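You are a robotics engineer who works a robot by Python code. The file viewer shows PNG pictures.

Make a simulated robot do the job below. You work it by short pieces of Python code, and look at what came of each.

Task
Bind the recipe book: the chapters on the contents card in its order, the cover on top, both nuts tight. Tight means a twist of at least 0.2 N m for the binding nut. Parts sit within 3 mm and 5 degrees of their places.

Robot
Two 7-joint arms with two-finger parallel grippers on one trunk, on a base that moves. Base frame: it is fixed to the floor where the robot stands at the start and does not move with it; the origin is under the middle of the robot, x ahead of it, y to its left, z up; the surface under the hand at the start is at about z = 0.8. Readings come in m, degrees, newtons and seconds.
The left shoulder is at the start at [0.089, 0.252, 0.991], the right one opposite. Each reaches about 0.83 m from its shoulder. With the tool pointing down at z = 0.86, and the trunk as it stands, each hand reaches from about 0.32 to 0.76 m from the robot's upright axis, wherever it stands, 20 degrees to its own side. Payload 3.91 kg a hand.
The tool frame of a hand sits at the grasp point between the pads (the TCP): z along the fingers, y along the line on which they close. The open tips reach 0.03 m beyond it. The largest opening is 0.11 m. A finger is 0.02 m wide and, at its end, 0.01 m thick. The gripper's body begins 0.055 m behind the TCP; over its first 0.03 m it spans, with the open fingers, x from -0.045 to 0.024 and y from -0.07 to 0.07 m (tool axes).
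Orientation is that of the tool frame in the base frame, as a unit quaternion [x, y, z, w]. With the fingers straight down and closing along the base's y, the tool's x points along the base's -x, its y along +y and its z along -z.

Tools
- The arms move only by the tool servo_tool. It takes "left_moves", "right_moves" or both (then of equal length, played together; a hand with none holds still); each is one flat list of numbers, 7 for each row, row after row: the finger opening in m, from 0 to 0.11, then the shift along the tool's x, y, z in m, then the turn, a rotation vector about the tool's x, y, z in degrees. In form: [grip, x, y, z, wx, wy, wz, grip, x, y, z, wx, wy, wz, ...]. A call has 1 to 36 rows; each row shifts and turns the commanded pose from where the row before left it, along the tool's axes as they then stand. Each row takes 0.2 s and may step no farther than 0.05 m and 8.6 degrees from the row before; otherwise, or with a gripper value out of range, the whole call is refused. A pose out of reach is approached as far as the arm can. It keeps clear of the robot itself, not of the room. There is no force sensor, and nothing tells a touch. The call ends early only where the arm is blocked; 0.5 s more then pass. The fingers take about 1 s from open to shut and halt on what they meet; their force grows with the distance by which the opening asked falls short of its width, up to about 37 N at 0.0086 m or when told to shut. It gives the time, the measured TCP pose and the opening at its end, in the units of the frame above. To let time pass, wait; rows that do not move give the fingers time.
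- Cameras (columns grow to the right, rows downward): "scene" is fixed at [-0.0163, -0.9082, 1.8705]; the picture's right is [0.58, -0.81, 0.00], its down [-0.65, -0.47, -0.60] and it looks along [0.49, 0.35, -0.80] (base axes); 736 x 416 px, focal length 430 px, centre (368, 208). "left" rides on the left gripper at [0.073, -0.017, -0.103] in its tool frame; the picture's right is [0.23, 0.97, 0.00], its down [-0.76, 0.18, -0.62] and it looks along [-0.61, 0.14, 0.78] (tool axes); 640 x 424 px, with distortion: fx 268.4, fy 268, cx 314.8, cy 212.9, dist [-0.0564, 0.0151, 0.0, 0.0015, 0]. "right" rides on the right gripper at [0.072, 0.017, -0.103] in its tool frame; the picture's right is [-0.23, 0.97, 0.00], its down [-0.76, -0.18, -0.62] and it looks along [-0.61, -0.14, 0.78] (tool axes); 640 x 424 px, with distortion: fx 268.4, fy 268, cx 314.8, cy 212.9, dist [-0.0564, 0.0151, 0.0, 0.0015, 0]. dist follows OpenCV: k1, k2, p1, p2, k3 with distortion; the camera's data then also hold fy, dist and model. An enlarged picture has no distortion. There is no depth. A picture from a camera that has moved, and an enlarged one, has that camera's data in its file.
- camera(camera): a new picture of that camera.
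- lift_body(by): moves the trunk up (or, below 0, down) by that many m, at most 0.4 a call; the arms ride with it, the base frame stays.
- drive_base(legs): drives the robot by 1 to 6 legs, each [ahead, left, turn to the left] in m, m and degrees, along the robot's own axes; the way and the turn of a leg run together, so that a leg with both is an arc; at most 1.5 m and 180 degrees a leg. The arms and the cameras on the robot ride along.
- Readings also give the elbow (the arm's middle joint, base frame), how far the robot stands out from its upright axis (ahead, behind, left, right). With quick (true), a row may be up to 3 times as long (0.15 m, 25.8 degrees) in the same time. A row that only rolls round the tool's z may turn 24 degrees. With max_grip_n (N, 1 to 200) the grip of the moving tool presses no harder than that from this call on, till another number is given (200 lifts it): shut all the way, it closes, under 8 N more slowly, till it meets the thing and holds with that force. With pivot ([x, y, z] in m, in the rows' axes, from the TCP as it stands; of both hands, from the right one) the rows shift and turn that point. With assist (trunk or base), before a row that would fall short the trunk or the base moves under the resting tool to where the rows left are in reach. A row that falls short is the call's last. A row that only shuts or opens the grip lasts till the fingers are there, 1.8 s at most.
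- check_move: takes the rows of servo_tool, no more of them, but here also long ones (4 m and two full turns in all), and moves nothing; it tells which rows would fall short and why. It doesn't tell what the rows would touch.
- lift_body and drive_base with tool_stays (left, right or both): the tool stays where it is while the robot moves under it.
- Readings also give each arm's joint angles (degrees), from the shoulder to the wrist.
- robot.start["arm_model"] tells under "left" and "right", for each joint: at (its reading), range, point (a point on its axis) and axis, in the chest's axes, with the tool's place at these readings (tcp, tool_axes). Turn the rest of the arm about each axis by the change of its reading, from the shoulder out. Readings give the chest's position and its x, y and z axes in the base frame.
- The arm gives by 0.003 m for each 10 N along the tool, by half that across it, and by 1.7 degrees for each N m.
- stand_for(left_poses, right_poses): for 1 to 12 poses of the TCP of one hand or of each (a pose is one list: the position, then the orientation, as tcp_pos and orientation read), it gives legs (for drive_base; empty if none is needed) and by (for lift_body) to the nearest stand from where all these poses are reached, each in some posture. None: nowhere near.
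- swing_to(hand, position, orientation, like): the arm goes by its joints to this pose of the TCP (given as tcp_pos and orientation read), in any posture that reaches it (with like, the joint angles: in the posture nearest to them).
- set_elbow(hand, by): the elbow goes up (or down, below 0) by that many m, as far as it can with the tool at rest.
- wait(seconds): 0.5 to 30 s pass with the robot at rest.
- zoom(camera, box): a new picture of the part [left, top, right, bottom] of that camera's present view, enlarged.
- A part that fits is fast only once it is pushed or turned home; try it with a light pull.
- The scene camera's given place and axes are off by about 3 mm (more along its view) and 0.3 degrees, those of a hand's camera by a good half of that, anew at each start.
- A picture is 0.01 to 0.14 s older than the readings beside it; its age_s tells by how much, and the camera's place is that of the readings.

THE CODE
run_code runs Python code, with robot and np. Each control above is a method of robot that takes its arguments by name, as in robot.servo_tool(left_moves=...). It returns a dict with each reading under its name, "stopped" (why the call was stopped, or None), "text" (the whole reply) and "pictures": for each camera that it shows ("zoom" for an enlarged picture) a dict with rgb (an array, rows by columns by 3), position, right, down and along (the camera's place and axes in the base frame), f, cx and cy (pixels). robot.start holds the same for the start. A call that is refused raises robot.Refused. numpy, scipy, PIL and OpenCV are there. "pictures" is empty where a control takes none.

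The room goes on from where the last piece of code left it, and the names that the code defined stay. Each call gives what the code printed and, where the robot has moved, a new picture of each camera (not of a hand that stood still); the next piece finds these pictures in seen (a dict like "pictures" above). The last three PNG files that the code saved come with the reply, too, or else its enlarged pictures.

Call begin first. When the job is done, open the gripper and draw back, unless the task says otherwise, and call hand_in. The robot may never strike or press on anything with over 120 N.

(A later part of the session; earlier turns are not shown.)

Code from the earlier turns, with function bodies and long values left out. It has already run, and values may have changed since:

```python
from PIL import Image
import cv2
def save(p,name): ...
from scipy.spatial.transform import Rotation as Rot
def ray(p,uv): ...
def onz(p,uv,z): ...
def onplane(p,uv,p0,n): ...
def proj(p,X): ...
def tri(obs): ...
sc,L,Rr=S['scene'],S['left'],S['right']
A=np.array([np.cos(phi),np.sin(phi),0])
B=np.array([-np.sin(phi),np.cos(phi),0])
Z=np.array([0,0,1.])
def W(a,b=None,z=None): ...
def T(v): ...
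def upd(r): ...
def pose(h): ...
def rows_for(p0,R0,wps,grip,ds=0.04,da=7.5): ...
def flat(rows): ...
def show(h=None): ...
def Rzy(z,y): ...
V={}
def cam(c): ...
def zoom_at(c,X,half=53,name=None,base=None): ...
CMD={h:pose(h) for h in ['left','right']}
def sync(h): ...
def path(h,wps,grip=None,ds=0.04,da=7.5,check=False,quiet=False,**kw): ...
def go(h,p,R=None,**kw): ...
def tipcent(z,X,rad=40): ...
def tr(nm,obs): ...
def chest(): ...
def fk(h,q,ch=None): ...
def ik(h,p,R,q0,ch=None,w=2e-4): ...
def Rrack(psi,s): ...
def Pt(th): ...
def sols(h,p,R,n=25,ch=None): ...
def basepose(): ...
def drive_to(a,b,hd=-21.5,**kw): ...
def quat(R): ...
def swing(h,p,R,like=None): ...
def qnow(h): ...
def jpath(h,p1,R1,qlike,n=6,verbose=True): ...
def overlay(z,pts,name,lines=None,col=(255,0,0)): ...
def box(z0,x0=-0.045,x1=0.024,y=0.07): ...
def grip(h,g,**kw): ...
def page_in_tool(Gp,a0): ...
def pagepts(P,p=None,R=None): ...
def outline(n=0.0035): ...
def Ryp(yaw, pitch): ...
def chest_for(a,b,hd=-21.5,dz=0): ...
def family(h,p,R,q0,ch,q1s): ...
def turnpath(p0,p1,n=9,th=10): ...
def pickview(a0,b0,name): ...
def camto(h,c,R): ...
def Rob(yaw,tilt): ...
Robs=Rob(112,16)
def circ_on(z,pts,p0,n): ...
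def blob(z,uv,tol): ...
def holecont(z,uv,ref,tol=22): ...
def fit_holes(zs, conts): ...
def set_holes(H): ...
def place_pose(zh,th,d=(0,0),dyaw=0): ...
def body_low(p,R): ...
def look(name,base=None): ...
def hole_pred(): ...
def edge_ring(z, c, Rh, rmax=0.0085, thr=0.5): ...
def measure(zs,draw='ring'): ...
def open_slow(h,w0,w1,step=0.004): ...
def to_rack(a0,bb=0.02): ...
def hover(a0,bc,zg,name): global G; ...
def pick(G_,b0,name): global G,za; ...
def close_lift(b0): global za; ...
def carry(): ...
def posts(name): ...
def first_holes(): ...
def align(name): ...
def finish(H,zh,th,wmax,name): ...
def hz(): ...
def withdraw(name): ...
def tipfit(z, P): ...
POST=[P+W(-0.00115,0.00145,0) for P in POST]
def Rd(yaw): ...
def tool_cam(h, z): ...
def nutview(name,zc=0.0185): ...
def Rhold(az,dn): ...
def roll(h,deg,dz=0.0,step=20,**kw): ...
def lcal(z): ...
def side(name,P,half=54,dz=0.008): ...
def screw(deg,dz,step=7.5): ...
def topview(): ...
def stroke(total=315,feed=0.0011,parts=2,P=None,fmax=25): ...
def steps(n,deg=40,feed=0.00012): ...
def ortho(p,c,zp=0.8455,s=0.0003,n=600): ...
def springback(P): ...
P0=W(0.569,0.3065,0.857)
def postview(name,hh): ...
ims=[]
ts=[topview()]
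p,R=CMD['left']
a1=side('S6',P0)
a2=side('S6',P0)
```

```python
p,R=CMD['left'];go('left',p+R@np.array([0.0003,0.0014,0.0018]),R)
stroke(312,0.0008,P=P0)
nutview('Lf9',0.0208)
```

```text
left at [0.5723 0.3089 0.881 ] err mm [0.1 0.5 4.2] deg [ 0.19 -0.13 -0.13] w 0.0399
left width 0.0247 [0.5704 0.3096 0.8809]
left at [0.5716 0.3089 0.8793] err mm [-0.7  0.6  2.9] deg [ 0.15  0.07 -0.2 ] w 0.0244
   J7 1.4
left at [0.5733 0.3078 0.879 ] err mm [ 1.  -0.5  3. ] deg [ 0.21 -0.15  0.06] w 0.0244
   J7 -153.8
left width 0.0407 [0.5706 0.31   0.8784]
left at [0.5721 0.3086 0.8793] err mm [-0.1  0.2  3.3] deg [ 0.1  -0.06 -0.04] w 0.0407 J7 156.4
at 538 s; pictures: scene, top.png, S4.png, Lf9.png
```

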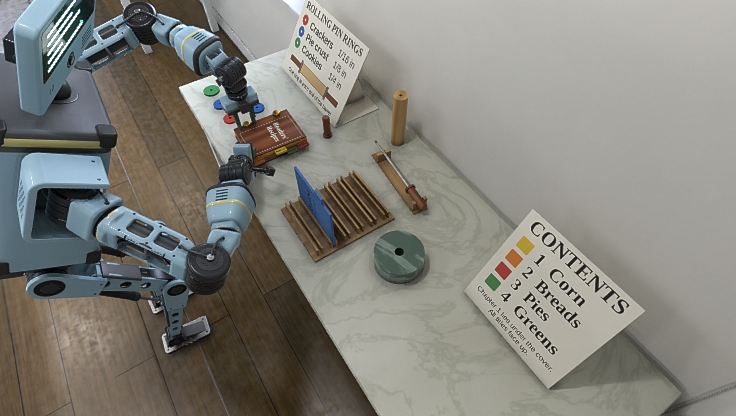

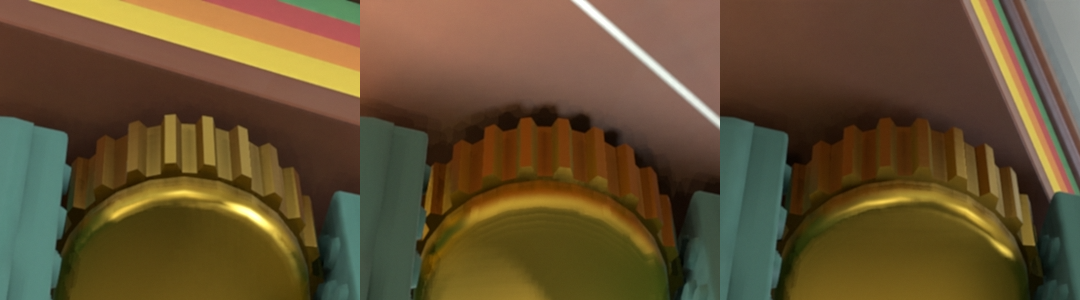

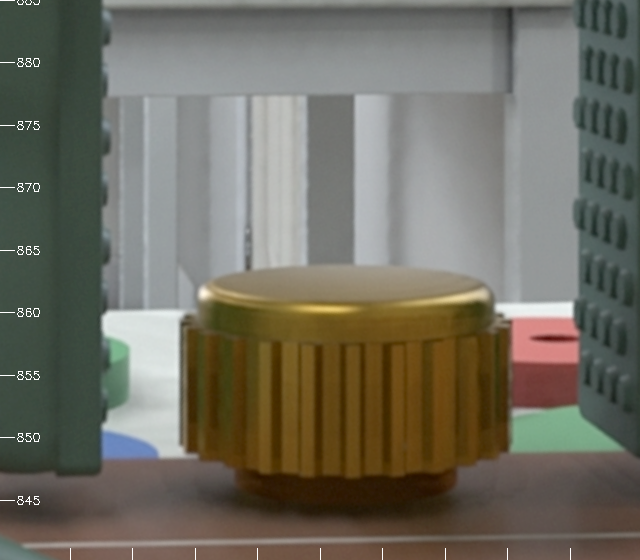

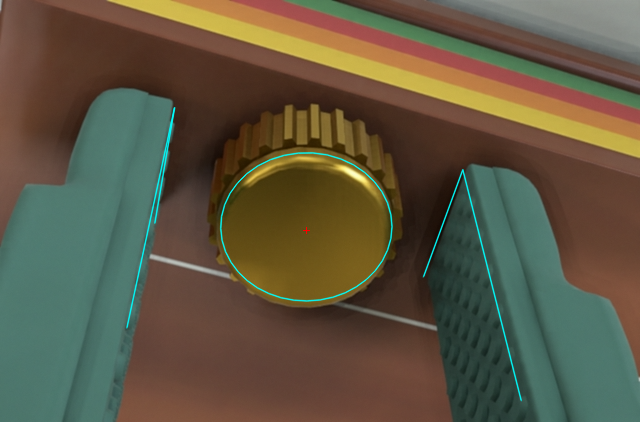

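```python
grip('left',0.0,max_grip_n=200)
screw(80,0.0);screw(70,0.0)
steps(5,20,0.0)
```

```text
left width 0.0249 [0.5716 0.3088 0.8793]
left at [0.5719 0.3086 0.879 ] err mm [-0.3  0.3  3. ] deg [ 0.15  0.29 -0.37] w 0.0249
   J7 77.0
left at [0.5718 0.3083 0.8788] err mm [-0.5 -0.   2.8] deg [ 0.14  0.07 -0.27] w 0.0249
   J7 7.5
left at [0.5717 0.3087 0.879 ] err mm [-0.5  0.4  3. ] deg [ 0.2  -0.11 -0.16] w 0.0249
   J7 -12.3
left at [0.5716 0.3087 0.8789] err mm [-0.6  0.4  2.9] deg [ 0.18 -0.14 -0.09] w 0.0249
   J7 -32.1
left at [0.5715 0.3087 0.8789] err mm [-0.7  0.4  2.9] deg [ 0.07 -0.25 -0.  ] w 0.0249
   J7 -52.0
left at [0.5714 0.3088 0.8788] err mm [-0.9  0.5  2.8] deg [ 0.02 -0.26  0.12] w 0.0249
   J7 -71.7
left at [0.5714 0.3089 0.8788] err mm [-0.8  0.6  2.8] deg [-0.02 -0.26 -0.16] w 0.0249
   J7 -91.9
at 548 s; pictures: scene, left, top.png
```

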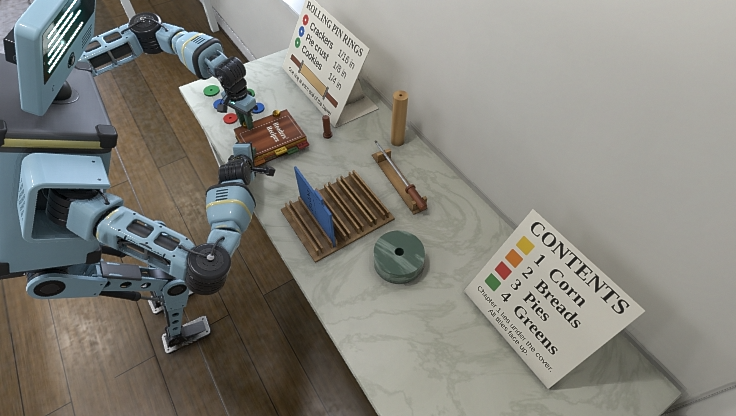

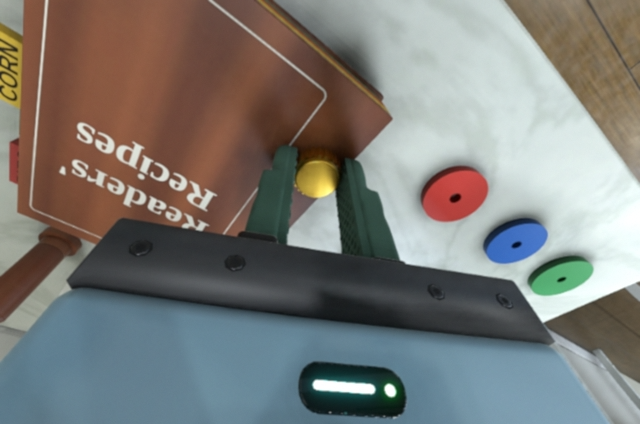

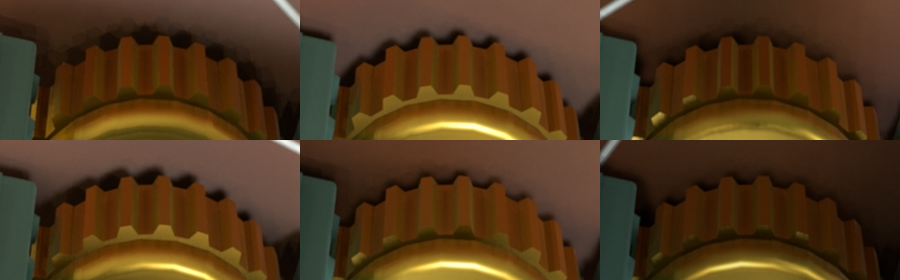

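```python
steps(5,13,0.0)
```

```text
left at [0.5714 0.309  0.8787] err mm [-0.8  0.7  2.7] deg [-0.11 -0.03 -0.02] w 0.0249
   J7 -104.7
left at [0.5715 0.3091 0.8787] err mm [-0.8  0.7  2.7] deg [-0.13  0.1   0.32] w 0.0249
   J7 -117.7
left at [0.5721 0.309  0.8787] err mm [-0.2  0.6  2.7] deg [0.11 0.   0.22] w 0.0249
   J7 -130.9
left at [0.5723 0.3087 0.879 ] err mm [0.  0.4 3. ] deg [0.13 0.22 0.06] w 0.0242
   J7 -144.1
left at [0.5735 0.3096 0.8782] err mm [1.3 1.3 2.2] deg [0.06 0.34 0.23] w 0.0241
   J7 -157.2
at 552 s; pictures: scene, left, top.png
```

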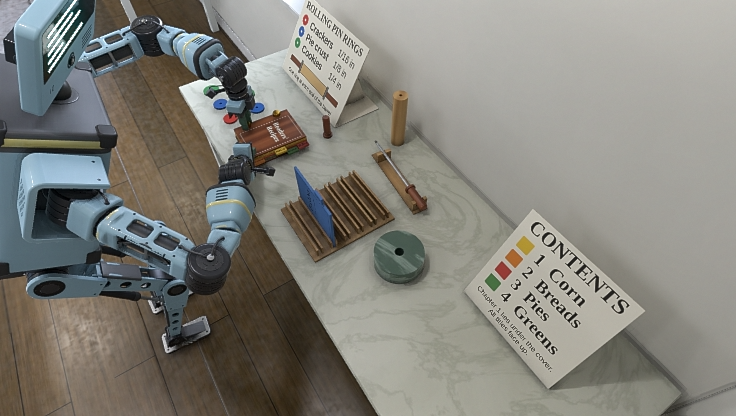

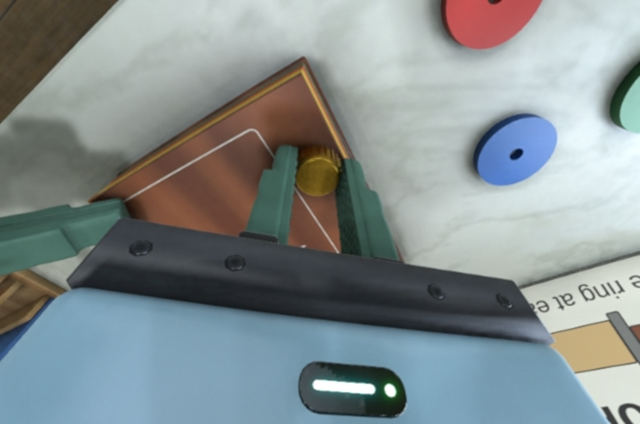

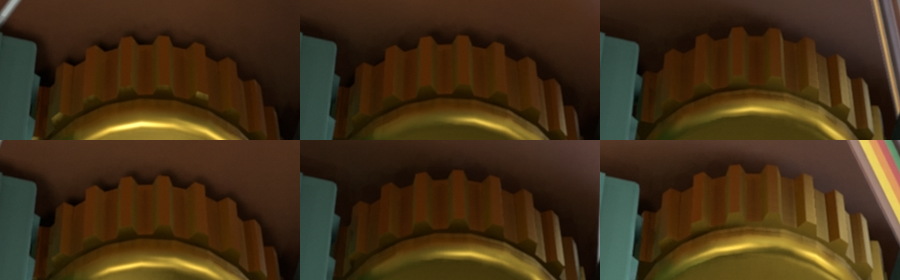

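```python
springback(P0)
roll('left',-160)
nutview('Lf9',0.0208)
grip('left',0.0,max_grip_n=200)
steps(5,10,0.0)
springback(P0)
side('S6',P0);
```

```text
left width 0.0404 [0.572  0.3094 0.8794]
picture: scene turned by 0.265 deg (ccw +), inliers 11 of 32 scale 1.000059422580212
joints change [ 0.   0.2  0.1  0.3 -0.2 -0.3 -0.2] reading yaw change [-0.2195 -0.1327 -0.2546]
left at [0.5725 0.3089 0.878 ] err mm [0.3 0.6 2. ] deg [ 0.11 -0.04  0.01] w 0.0404 J7 2.6
left width 0.0248 [0.5723 0.3089 0.8779]
left at [0.5716 0.308  0.879 ] err mm [-0.7 -0.3  3. ] deg [0.05 0.1  0.2 ] w 0.0246
   J7 -7.1
left at [0.5713 0.3081 0.879 ] err mm [-0.9 -0.2  3. ] deg [0.06 0.1  0.12] w 0.0245
   J7 -17.1
left at [0.5712 0.3082 0.8789] err mm [-1.1 -0.1  2.9] deg [-0.12  0.23  0.42] w 0.0245
   J7 -26.7
left at [0.571  0.3082 0.8789] err mm [-1.3 -0.1  2.9] deg [-0.16 -0.01  0.45] w 0.0245
   J7 -36.6
left at [0.5723 0.3086 0.8781] err mm [0.1 0.3 2.1] deg [-0.08  0.08  0.4 ] w 0.0245
   J7 -46.6
left width 0.0406 [0.5716 0.3098 0.8805]
picture: scene turned by 0.257 deg (ccw +), inliers 4 of 8 scale 0.9937463635429443
joints change [ 0.1  0.1  0.1  0.1  0.   0.2 -0.6] reading yaw change [-0.106  -0.0448 -0.4669]
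at 562 s; pictures: scene, left, top.png, sb.png, S6.png
```

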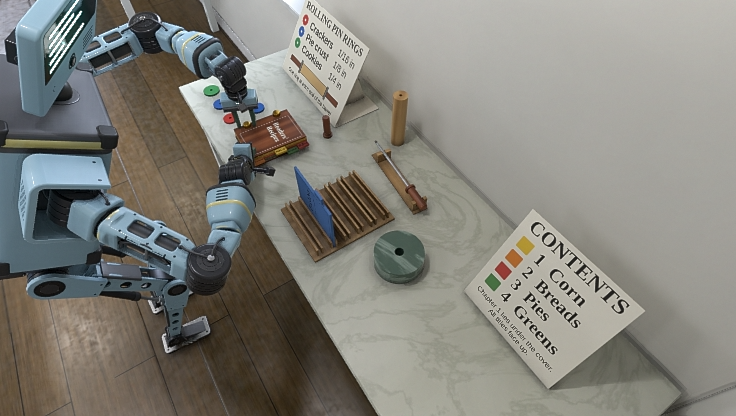

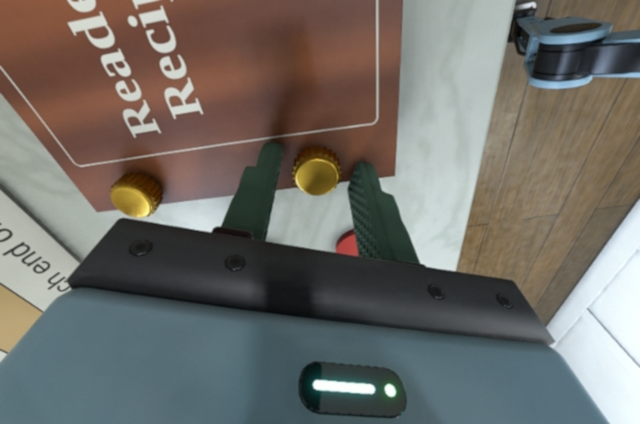

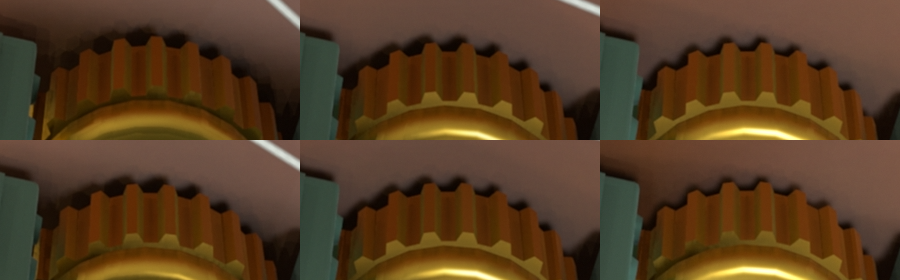

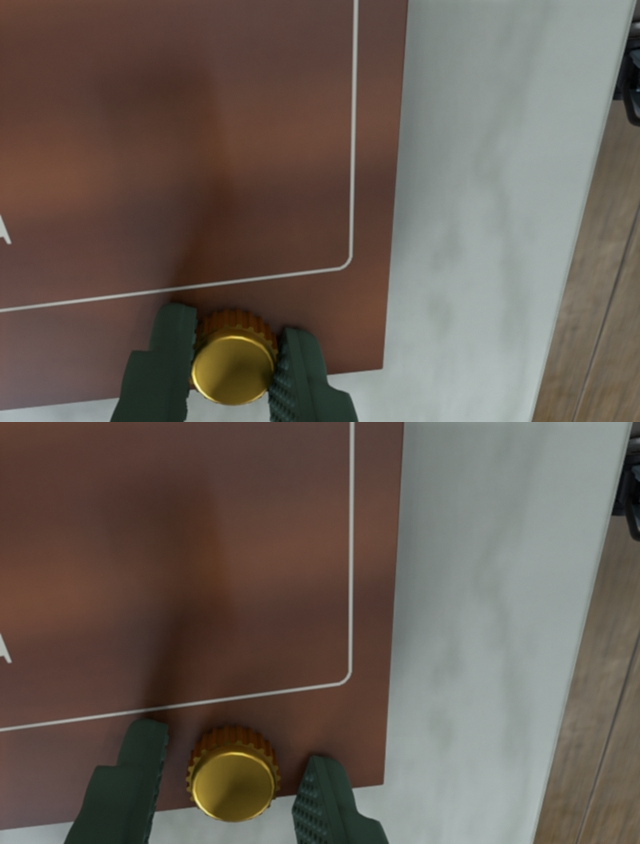

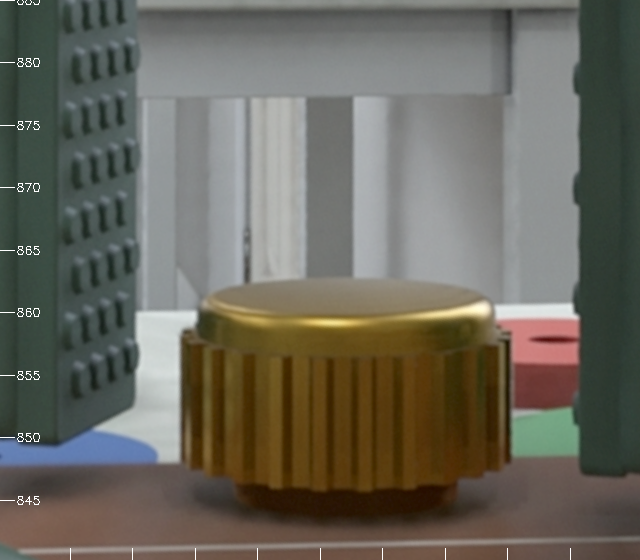

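```python
def springback(P):
    def snap():
        return [robot.camera(camera='left')['pictures']['left'] for _ in range(2)]
    a=snap();q1=qnow('left');R1=pose('left')[1]
    grip('left',0.04);upd(robot.wait(seconds=0.7))
    b=snap();q2=qnow('left');R2=pose('left')[1]
    p=a[0];s=0.0004;n=560;g=(np.arange(n)-n/2)*s
    X=W(0.623,0.243,0.8455)+g[None,:,None]*A+g[:,None,None]*B
    uv=proj(p,X.reshape(-1,3)).reshape(n,n,2).astype(np.float32)
    ok=((X-p['position'])@p['along']>0.03)&(uv[...,0]>10)&(uv[...,0]<630)&(uv[...,1]>8)&(uv[...,1]<205)&~((uv[...,0]>205)&(uv[...,0]<425)&(uv[...,1]>128))
    ok&=(np.abs(g)[None,:]<0.094)&(np.abs(g)[:,None]<0.072)
    ims=[]
    for zz in (a,b):
        gr=np.mean([cv2.cvtColor(z['rgb'],cv2.COLOR_RGB2GRAY).astype(np.float32) for z in zz],0).astype(np.float32)
        o=cv2.remap(gr,uv[...,0],uv[...,1],cv2.INTER_CUBIC);ims.append(o-cv2.GaussianBlur(o,(0,0),8))
    M=np.eye(2,3,dtype=np.float32)
    cc,M=cv2.findTransformECC(ims[0],ims[1],M,cv2.MOTION_AFFINE,(3,100,1e-6),ok.astype(np.uint8),3)
    print('picture: turned by',round(np.degrees((M[1,0]-M[0,1])/2),3),'deg, cc',round(cc,3),'; joints change',q2-q1,'reading',np.degrees(Rot.from_matrix(R2@R1.T).as_rotvec()))
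grip('left',0.0,max_grip_n=200)
steps(8,10,0.0)
springback(P0)
side('S6',P0);
```

```text
left width 0.0243 [0.5714 0.3093 0.8802]
left at [0.5713 0.3092 0.8801] err mm [-0.9  0.9  4.1] deg [ 0.07 -0.09  0.25] w 0.0243
   J7 -56.6
left at [0.5713 0.3093 0.8801] err mm [-1.   1.   4.1] deg [ 0.06 -0.09  0.38] w 0.0243
   J7 -66.6
left at [0.5713 0.3093 0.8801] err mm [-1.   1.   4.1] deg [0.   0.   0.37] w 0.0243
   J7 -76.5
left at [0.5713 0.3093 0.88  ] err mm [-1.  1.  4.] deg [ 0.09 -0.21  0.46] w 0.0243
   J7 -86.4
left at [0.5717 0.3094 0.88  ] err mm [-0.6  1.1  4. ] deg [ 0.15 -0.07  0.72] w 0.0244
   J7 -96.2
left at [0.5713 0.3094 0.88  ] err mm [-0.9  1.1  4. ] deg [ 0.06 -0.22  0.49] w 0.0249
   J7 -106.3
left at [0.5704 0.3088 0.8771] err mm [-1.8  0.5  1.1] deg [0.23 0.04 0.01] w 0.0245
   J7 -116.8
left at [0.5726 0.3097 0.8788] err mm [0.4 1.4 2.8] deg [0.11 0.01 0.42] w 0.0245
   J7 -126.5
left width 0.0404 [0.5722 0.3075 0.879 ]
picture: turned by 0.535 deg, cc 0.994 ; joints change [ 0.   0.   0.  -0.1 -0.1 -0.1 -0.5] reading [ 0.0337  0.1099 -0.3622]
at 569 s; pictures: scene, left, top.png, S6.png
```

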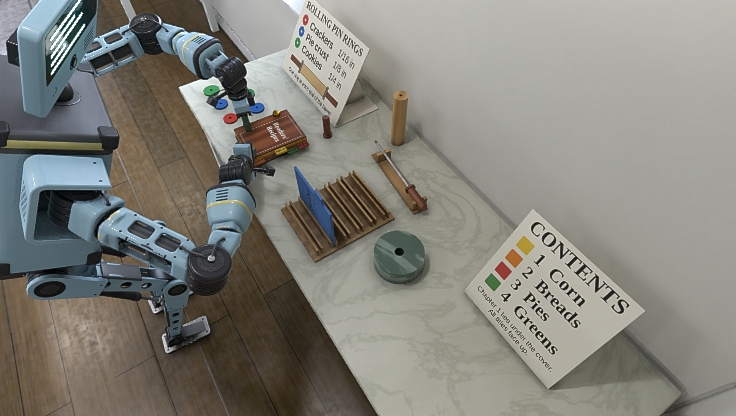

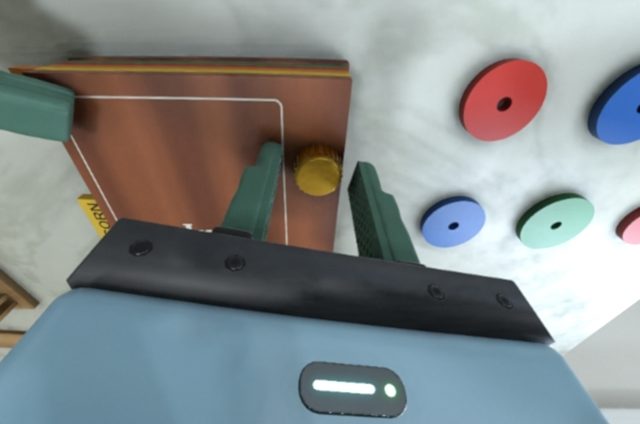

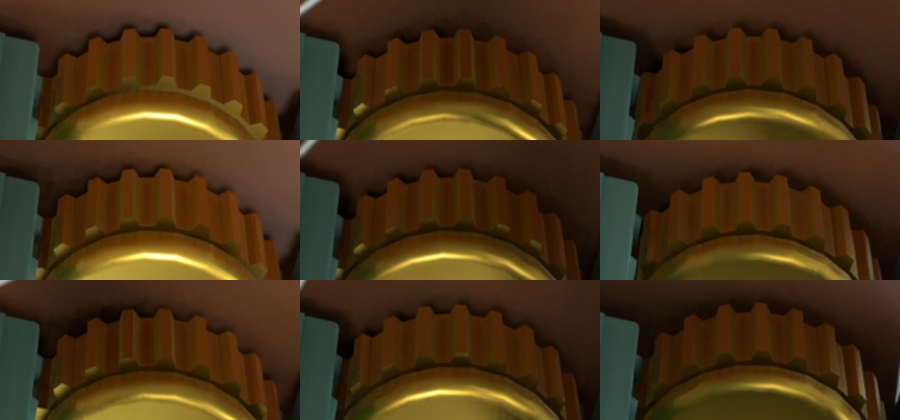

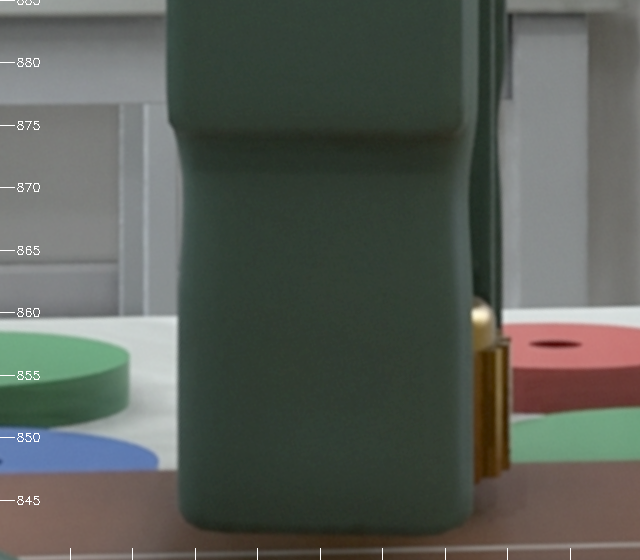

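```python
p,R=CMD['left'];go('left',p+Z*0.04,R,ds=0.015)
roll('left',-130)
p,R=CMD['left']
path('left',[(W(0.681,0.3065,0.915),R),(W(0.681,0.3065,0.877),R)],check=True)
q,e=ik('left',W(0.681,0.3065,0.877),R,qnow('left'));print(q,e)
```

```text
left at [0.5698 0.3067 0.9197] err mm [-2.4 -1.6  3.7] deg [-0.01  0.11  0.06] w 0.0404
left at [0.5726 0.3095 0.9191] err mm [0.4 1.2 3.1] deg [0.15 0.07 0.01] w 0.0404 J7 1.8
4 every row is in reach
[ 122.463    -3.092  -103.5116   34.0981  -77.6058   84.0242  -25.6116] 1.0540749026085256e-06
at 572 s; pictures: scene, left
```

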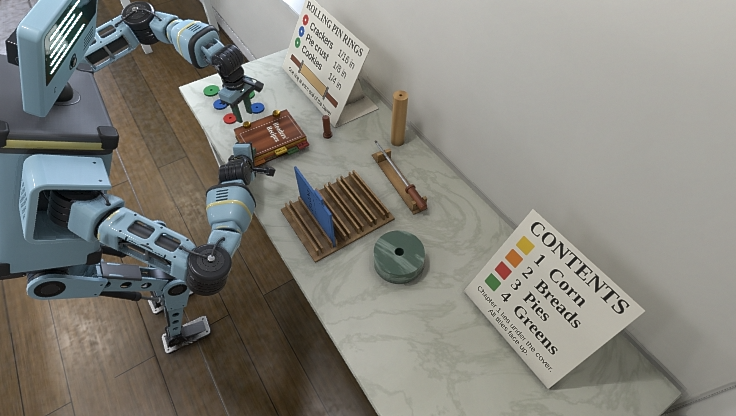

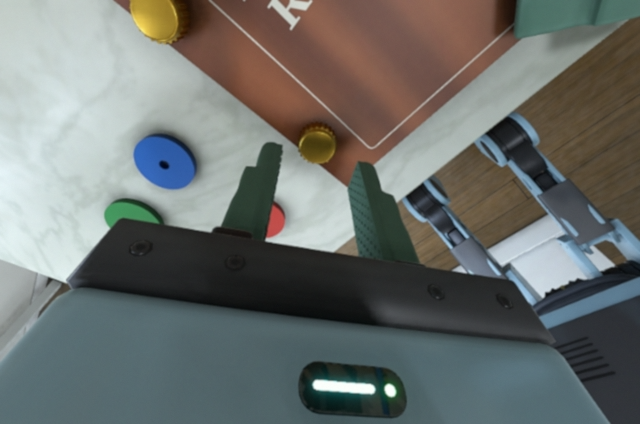

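```python
p,R=CMD['left']
go('left',W(0.6815,0.3055,0.912),R,grip=0.046,ds=0.03)
go('left',W(0.6815,0.3055,0.893),R,ds=0.01)
nutview('Lf10',pose('left')[0][2]-0.8455-0.0115)
```

```text
left at [0.6811 0.3057 0.9133] err mm [-0.4  0.2  1.3] deg [-0.09  0.4   0.01] w 0.0464
left at [0.6821 0.3043 0.8962] err mm [ 0.6 -1.2  3.2] deg [0.12 0.32 0.01] w 0.0464
at 574 s; pictures: scene, left, Lf10.png
```

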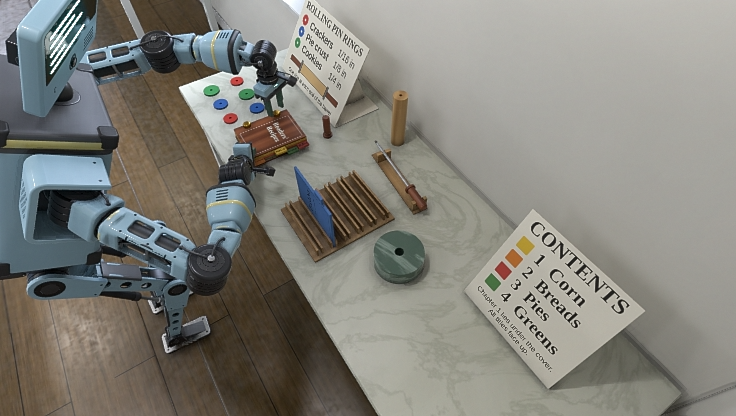

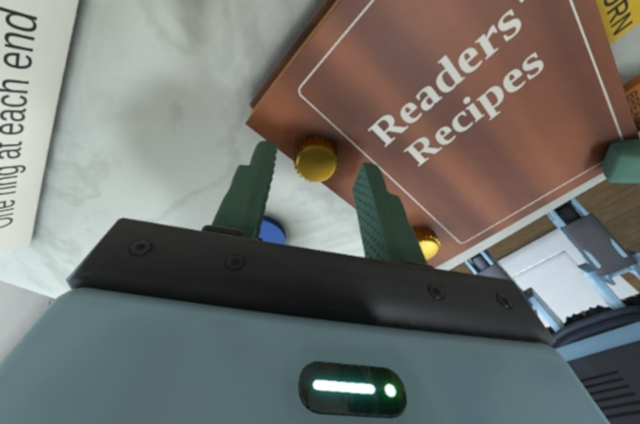

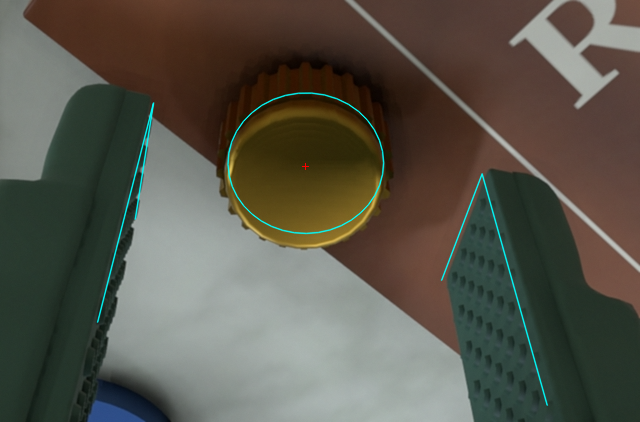

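```python
p,R=CMD['left'];go('left',p+R@np.array([-0.0012,0,0])-Z*0.016,R,ds=0.004)
nutview('Lf10',0.0215)
grip('left',0.0,max_grip_n=200)
steps(5,8,0.0)
springback(POST[1])
```

```text
left at [0.6812 0.3068 0.8793] err mm [0.3 0.3 2.3] deg [0.12 0.32 0.01] w 0.0464
left width 0.0247 [0.6807 0.3068 0.8795]
left at [0.681  0.3063 0.8795] err mm [ 0.1 -0.3  2.5] deg [0.05 0.1  0.23] w 0.0251
   J7 -32.5
left at [0.6809 0.3068 0.8795] err mm [-0.   0.2  2.5] deg [ 0.15 -0.21  0.27] w 0.0245
   J7 -40.0
left at [0.6812 0.3068 0.8796] err mm [0.3 0.3 2.6] deg [0.16 0.03 0.27] w 0.0242
   J7 -48.7
left at [0.6807 0.305  0.8802] err mm [-0.3 -1.6  3.2] deg [-0.14 -0.18  0.51] w 0.025
   J7 -56.1
left at [0.6816 0.3067 0.8803] err mm [0.7 0.1 3.3] deg [-0.22 -0.26  0.45] w 0.0248
   J7 -63.8
left width 0.0399 [0.6796 0.3059 0.8804]
picture: turned by 0.417 deg, cc 0.984 ; joints change [ 0.  -0.4  0.  -0.5  0.1  0.5 -0.7] reading [ 0.4594  0.1125 -0.5121]
at 581 s; pictures: scene, left, Lf10.png, top.png
```

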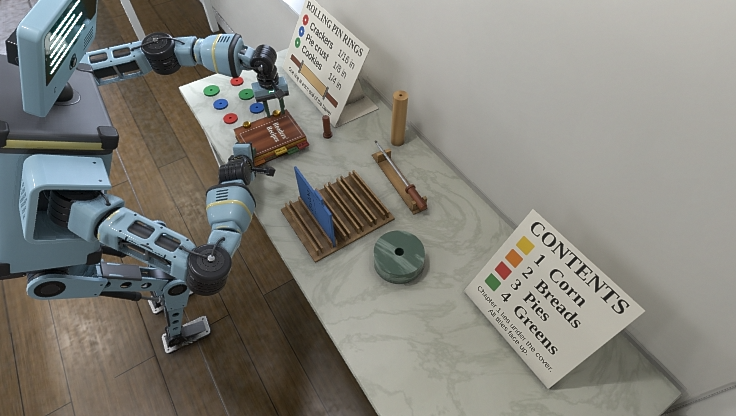

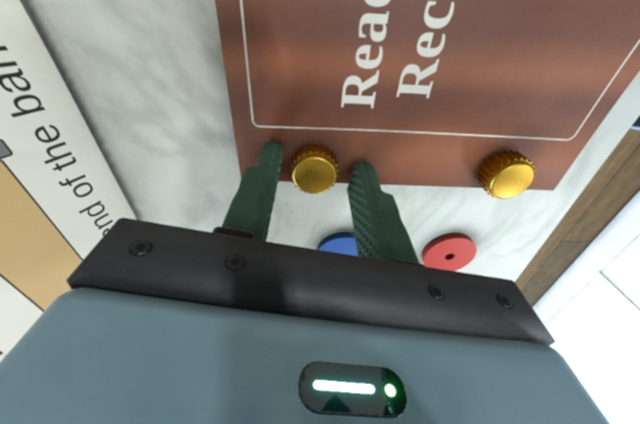

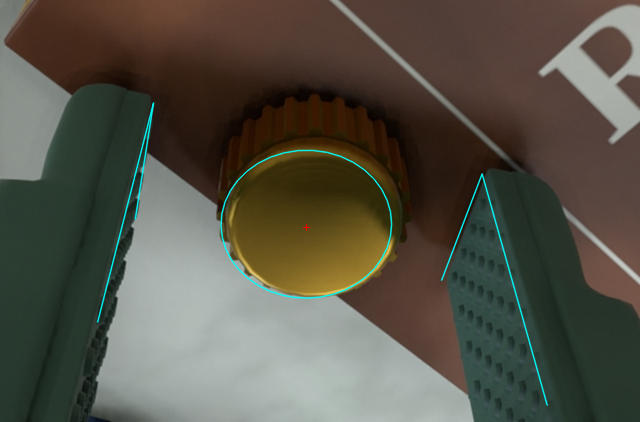

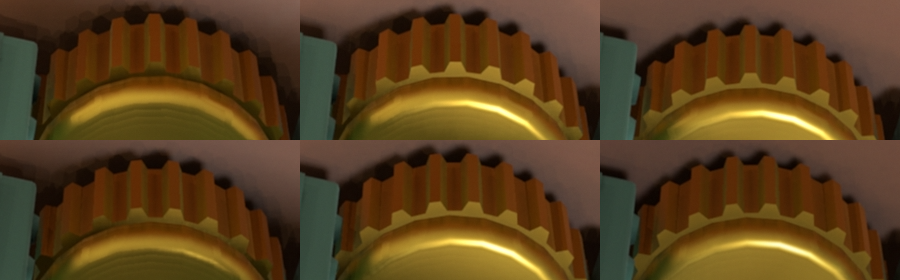

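```python
p,R=CMD['left'];go('left',p+Z*0.06,R,ds=0.015)
p,R=CMD['right'];go('right',p+Z*0.025,R,ds=0.008)
go('left',W(0.60,0.33,1.02),Robs,grip=0.11)
go('right',p+Z*0.035+W(-0.035,-0.03,0),R,ds=0.015)
V['F1']=cam('left')
zl=zoom_at('left',W(0.62,0.25,0.845),half=150,name='F1z',base=V['F1'])
zr=zoom_at('right',W(0.60,0.22,0.835),half=170,name='F2z')
zoom_at('scene',W(0.62,0.24,0.82),half=62,name='s');
```

```text
left at [0.68   0.3077 0.9397] err mm [-0.9  1.2  2.7] deg [ 0.15  0.17 -0.22] w 0.0399
right at [0.5247 0.1645 0.8888] err mm [-2.2 -0.1 -0.8] deg [ 0.1   0.1  -0.26] w 0.0001
left at [0.6006 0.327  1.0245] err mm [ 0.6 -3.   4.5] deg [ 0.23 -0.16 -0.39] w 0.1097
right at [0.4905 0.1357 0.8997] err mm [-1.5  1.2  0.1] deg [ 0.08 -0.15 -0.28] w 0.0001
at 587 s; pictures: scene, right, left, F1z.png, F2z.png, s.png
```

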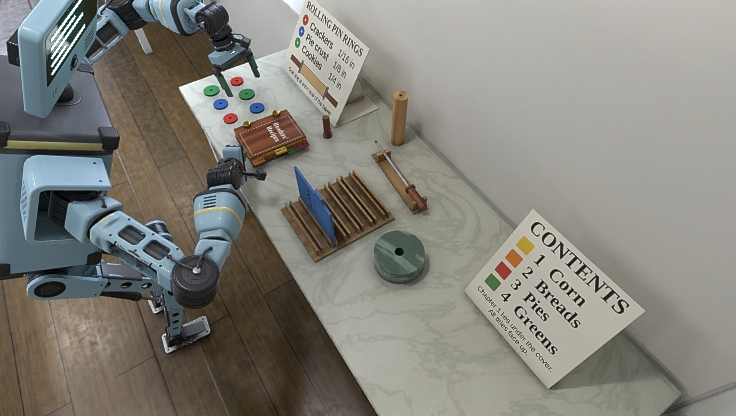

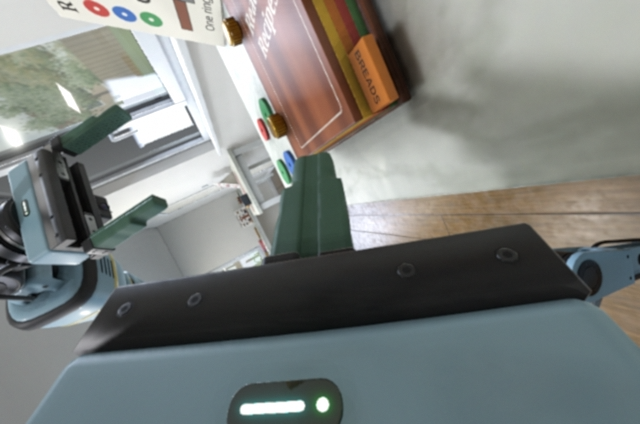

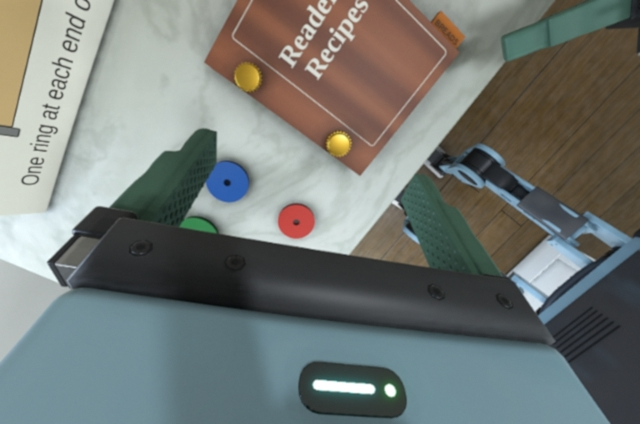

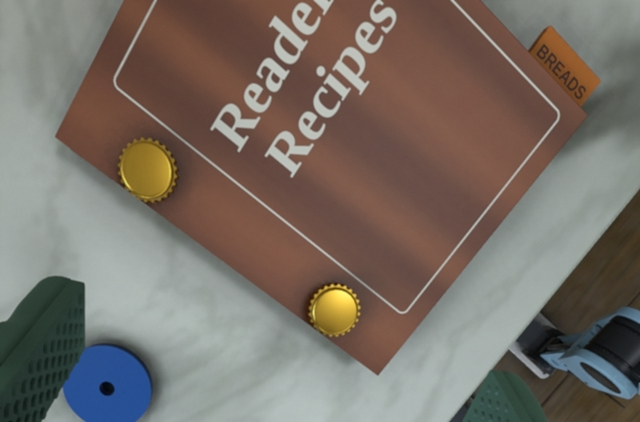

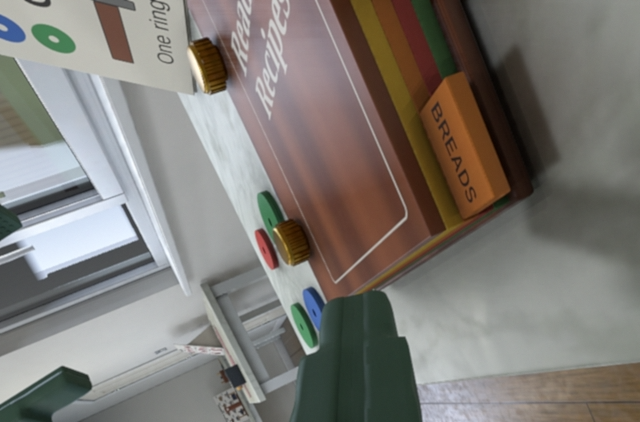

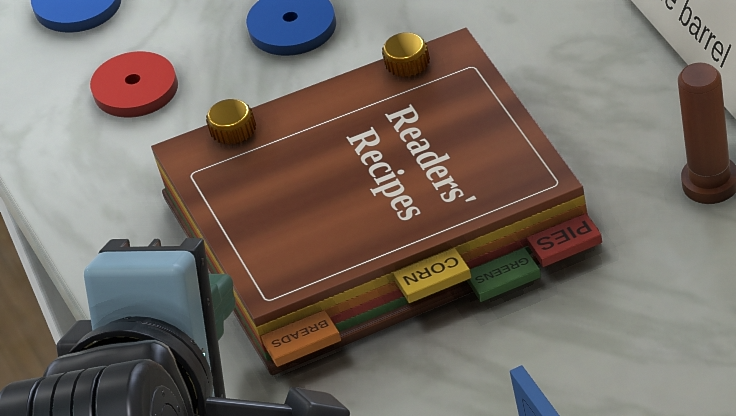

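```python
p,R=CMD['right'];go('right',W(0.44,0.11,1.02),R)
grip('right',0.08)
go('left',W(0.50,0.45,1.08),Robs)
drive_to(-0.10,0.27,hd=-22.7)
upd(robot.wait(seconds=2))
s=cam('scene')
Image.fromarray(np.hstack([cv2.resize(x['rgb'][40:310,170:450],None,fx=2,fy=2,interpolation=cv2.INTER_CUBIC) for x in (sc,s)])).save('cmp.png')
zoom_at('scene',W(0.62,0.24,0.82),half=62,name='s');
show()
```

```text
right at [0.4368 0.1091 1.0181] err mm [-3.2 -0.9 -1.9] deg [ 0.19 -0.06 -0.2 ] w 0.0001
right width 0.0804 [0.437  0.1092 1.0179]
left at [0.4967 0.4504 1.0808] err mm [-3.3  0.4  0.8] deg [ 0.22 -0.17 -0.47] w 0.1097
base (array([-0.0945,  0.2729]), -22.7)
left tcp(T) [0.3882 0.4507 1.0825] w 0.1097 z [ 0.1005 -0.2525 -0.9624] y [-0.9278 -0.373   0.001 ] 
   q [146.6, 49.1, -91.4, 107.9, -66.4, 86.1, -5.9] elbow [0.2042 0.7525 1.1914]
right tcp(T) [0.3274 0.1102 1.018 ] w 0.0804 z [ 0.4723  0.7481 -0.4661] y [-0.2509 -0.3928 -0.8847] 
   q [99.7, 73.4, -62.2, 141.2, -98.8, 38.0, 102.4] elbow [ 0.0818 -0.2976  1.054 ]
at 594 s; pictures: scene, right, left, cmp.png, s.png
```

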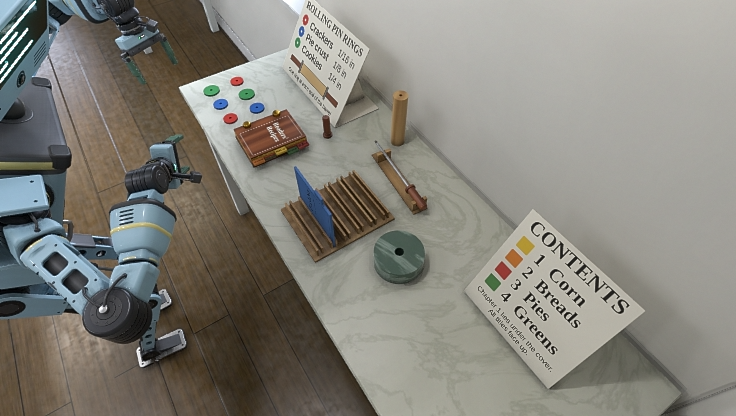

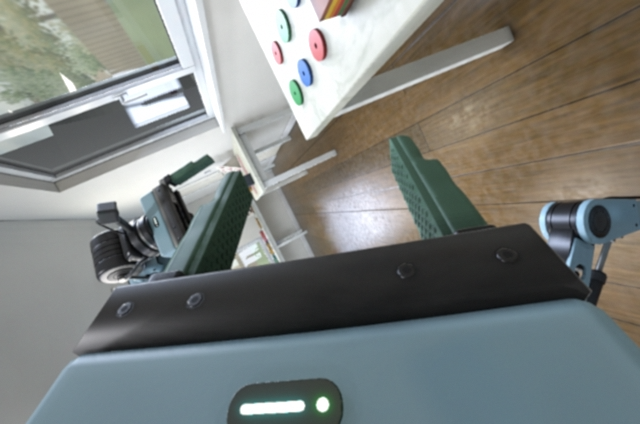

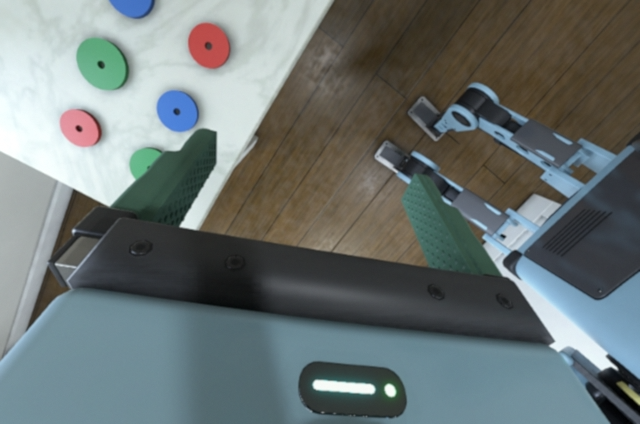

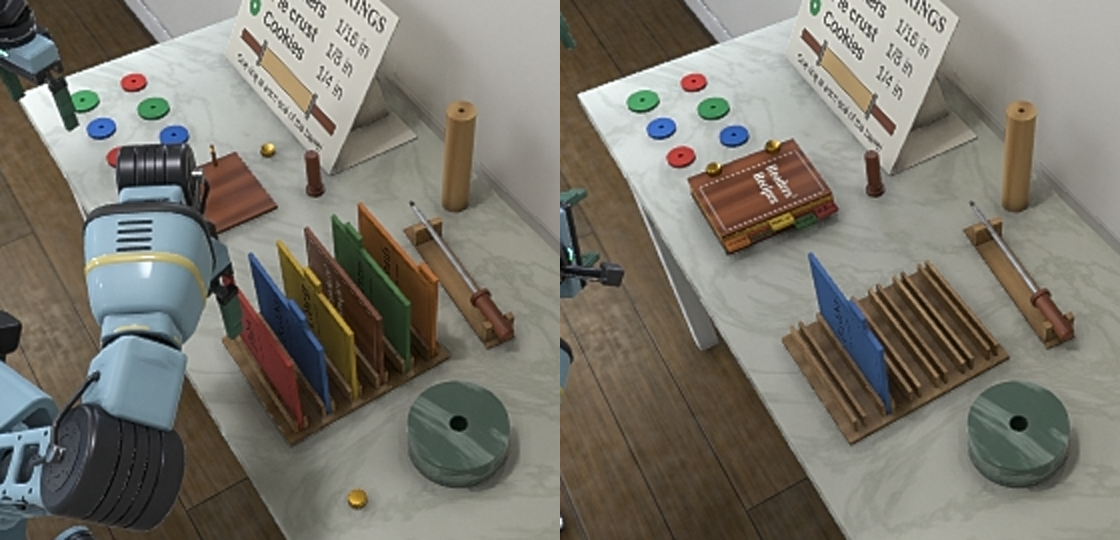

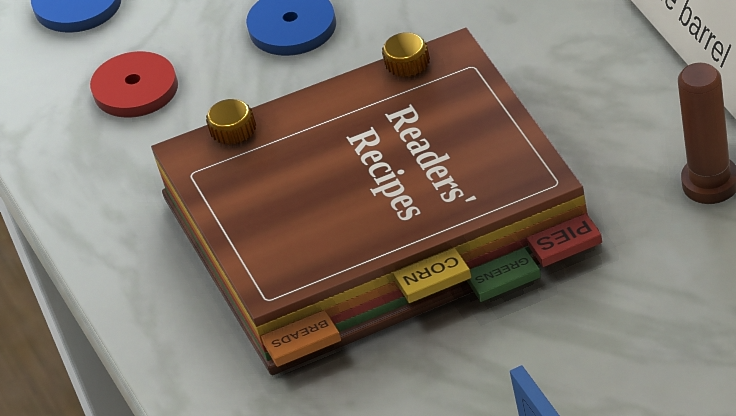

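Request:
hand_in()

```text
Handed in.
```

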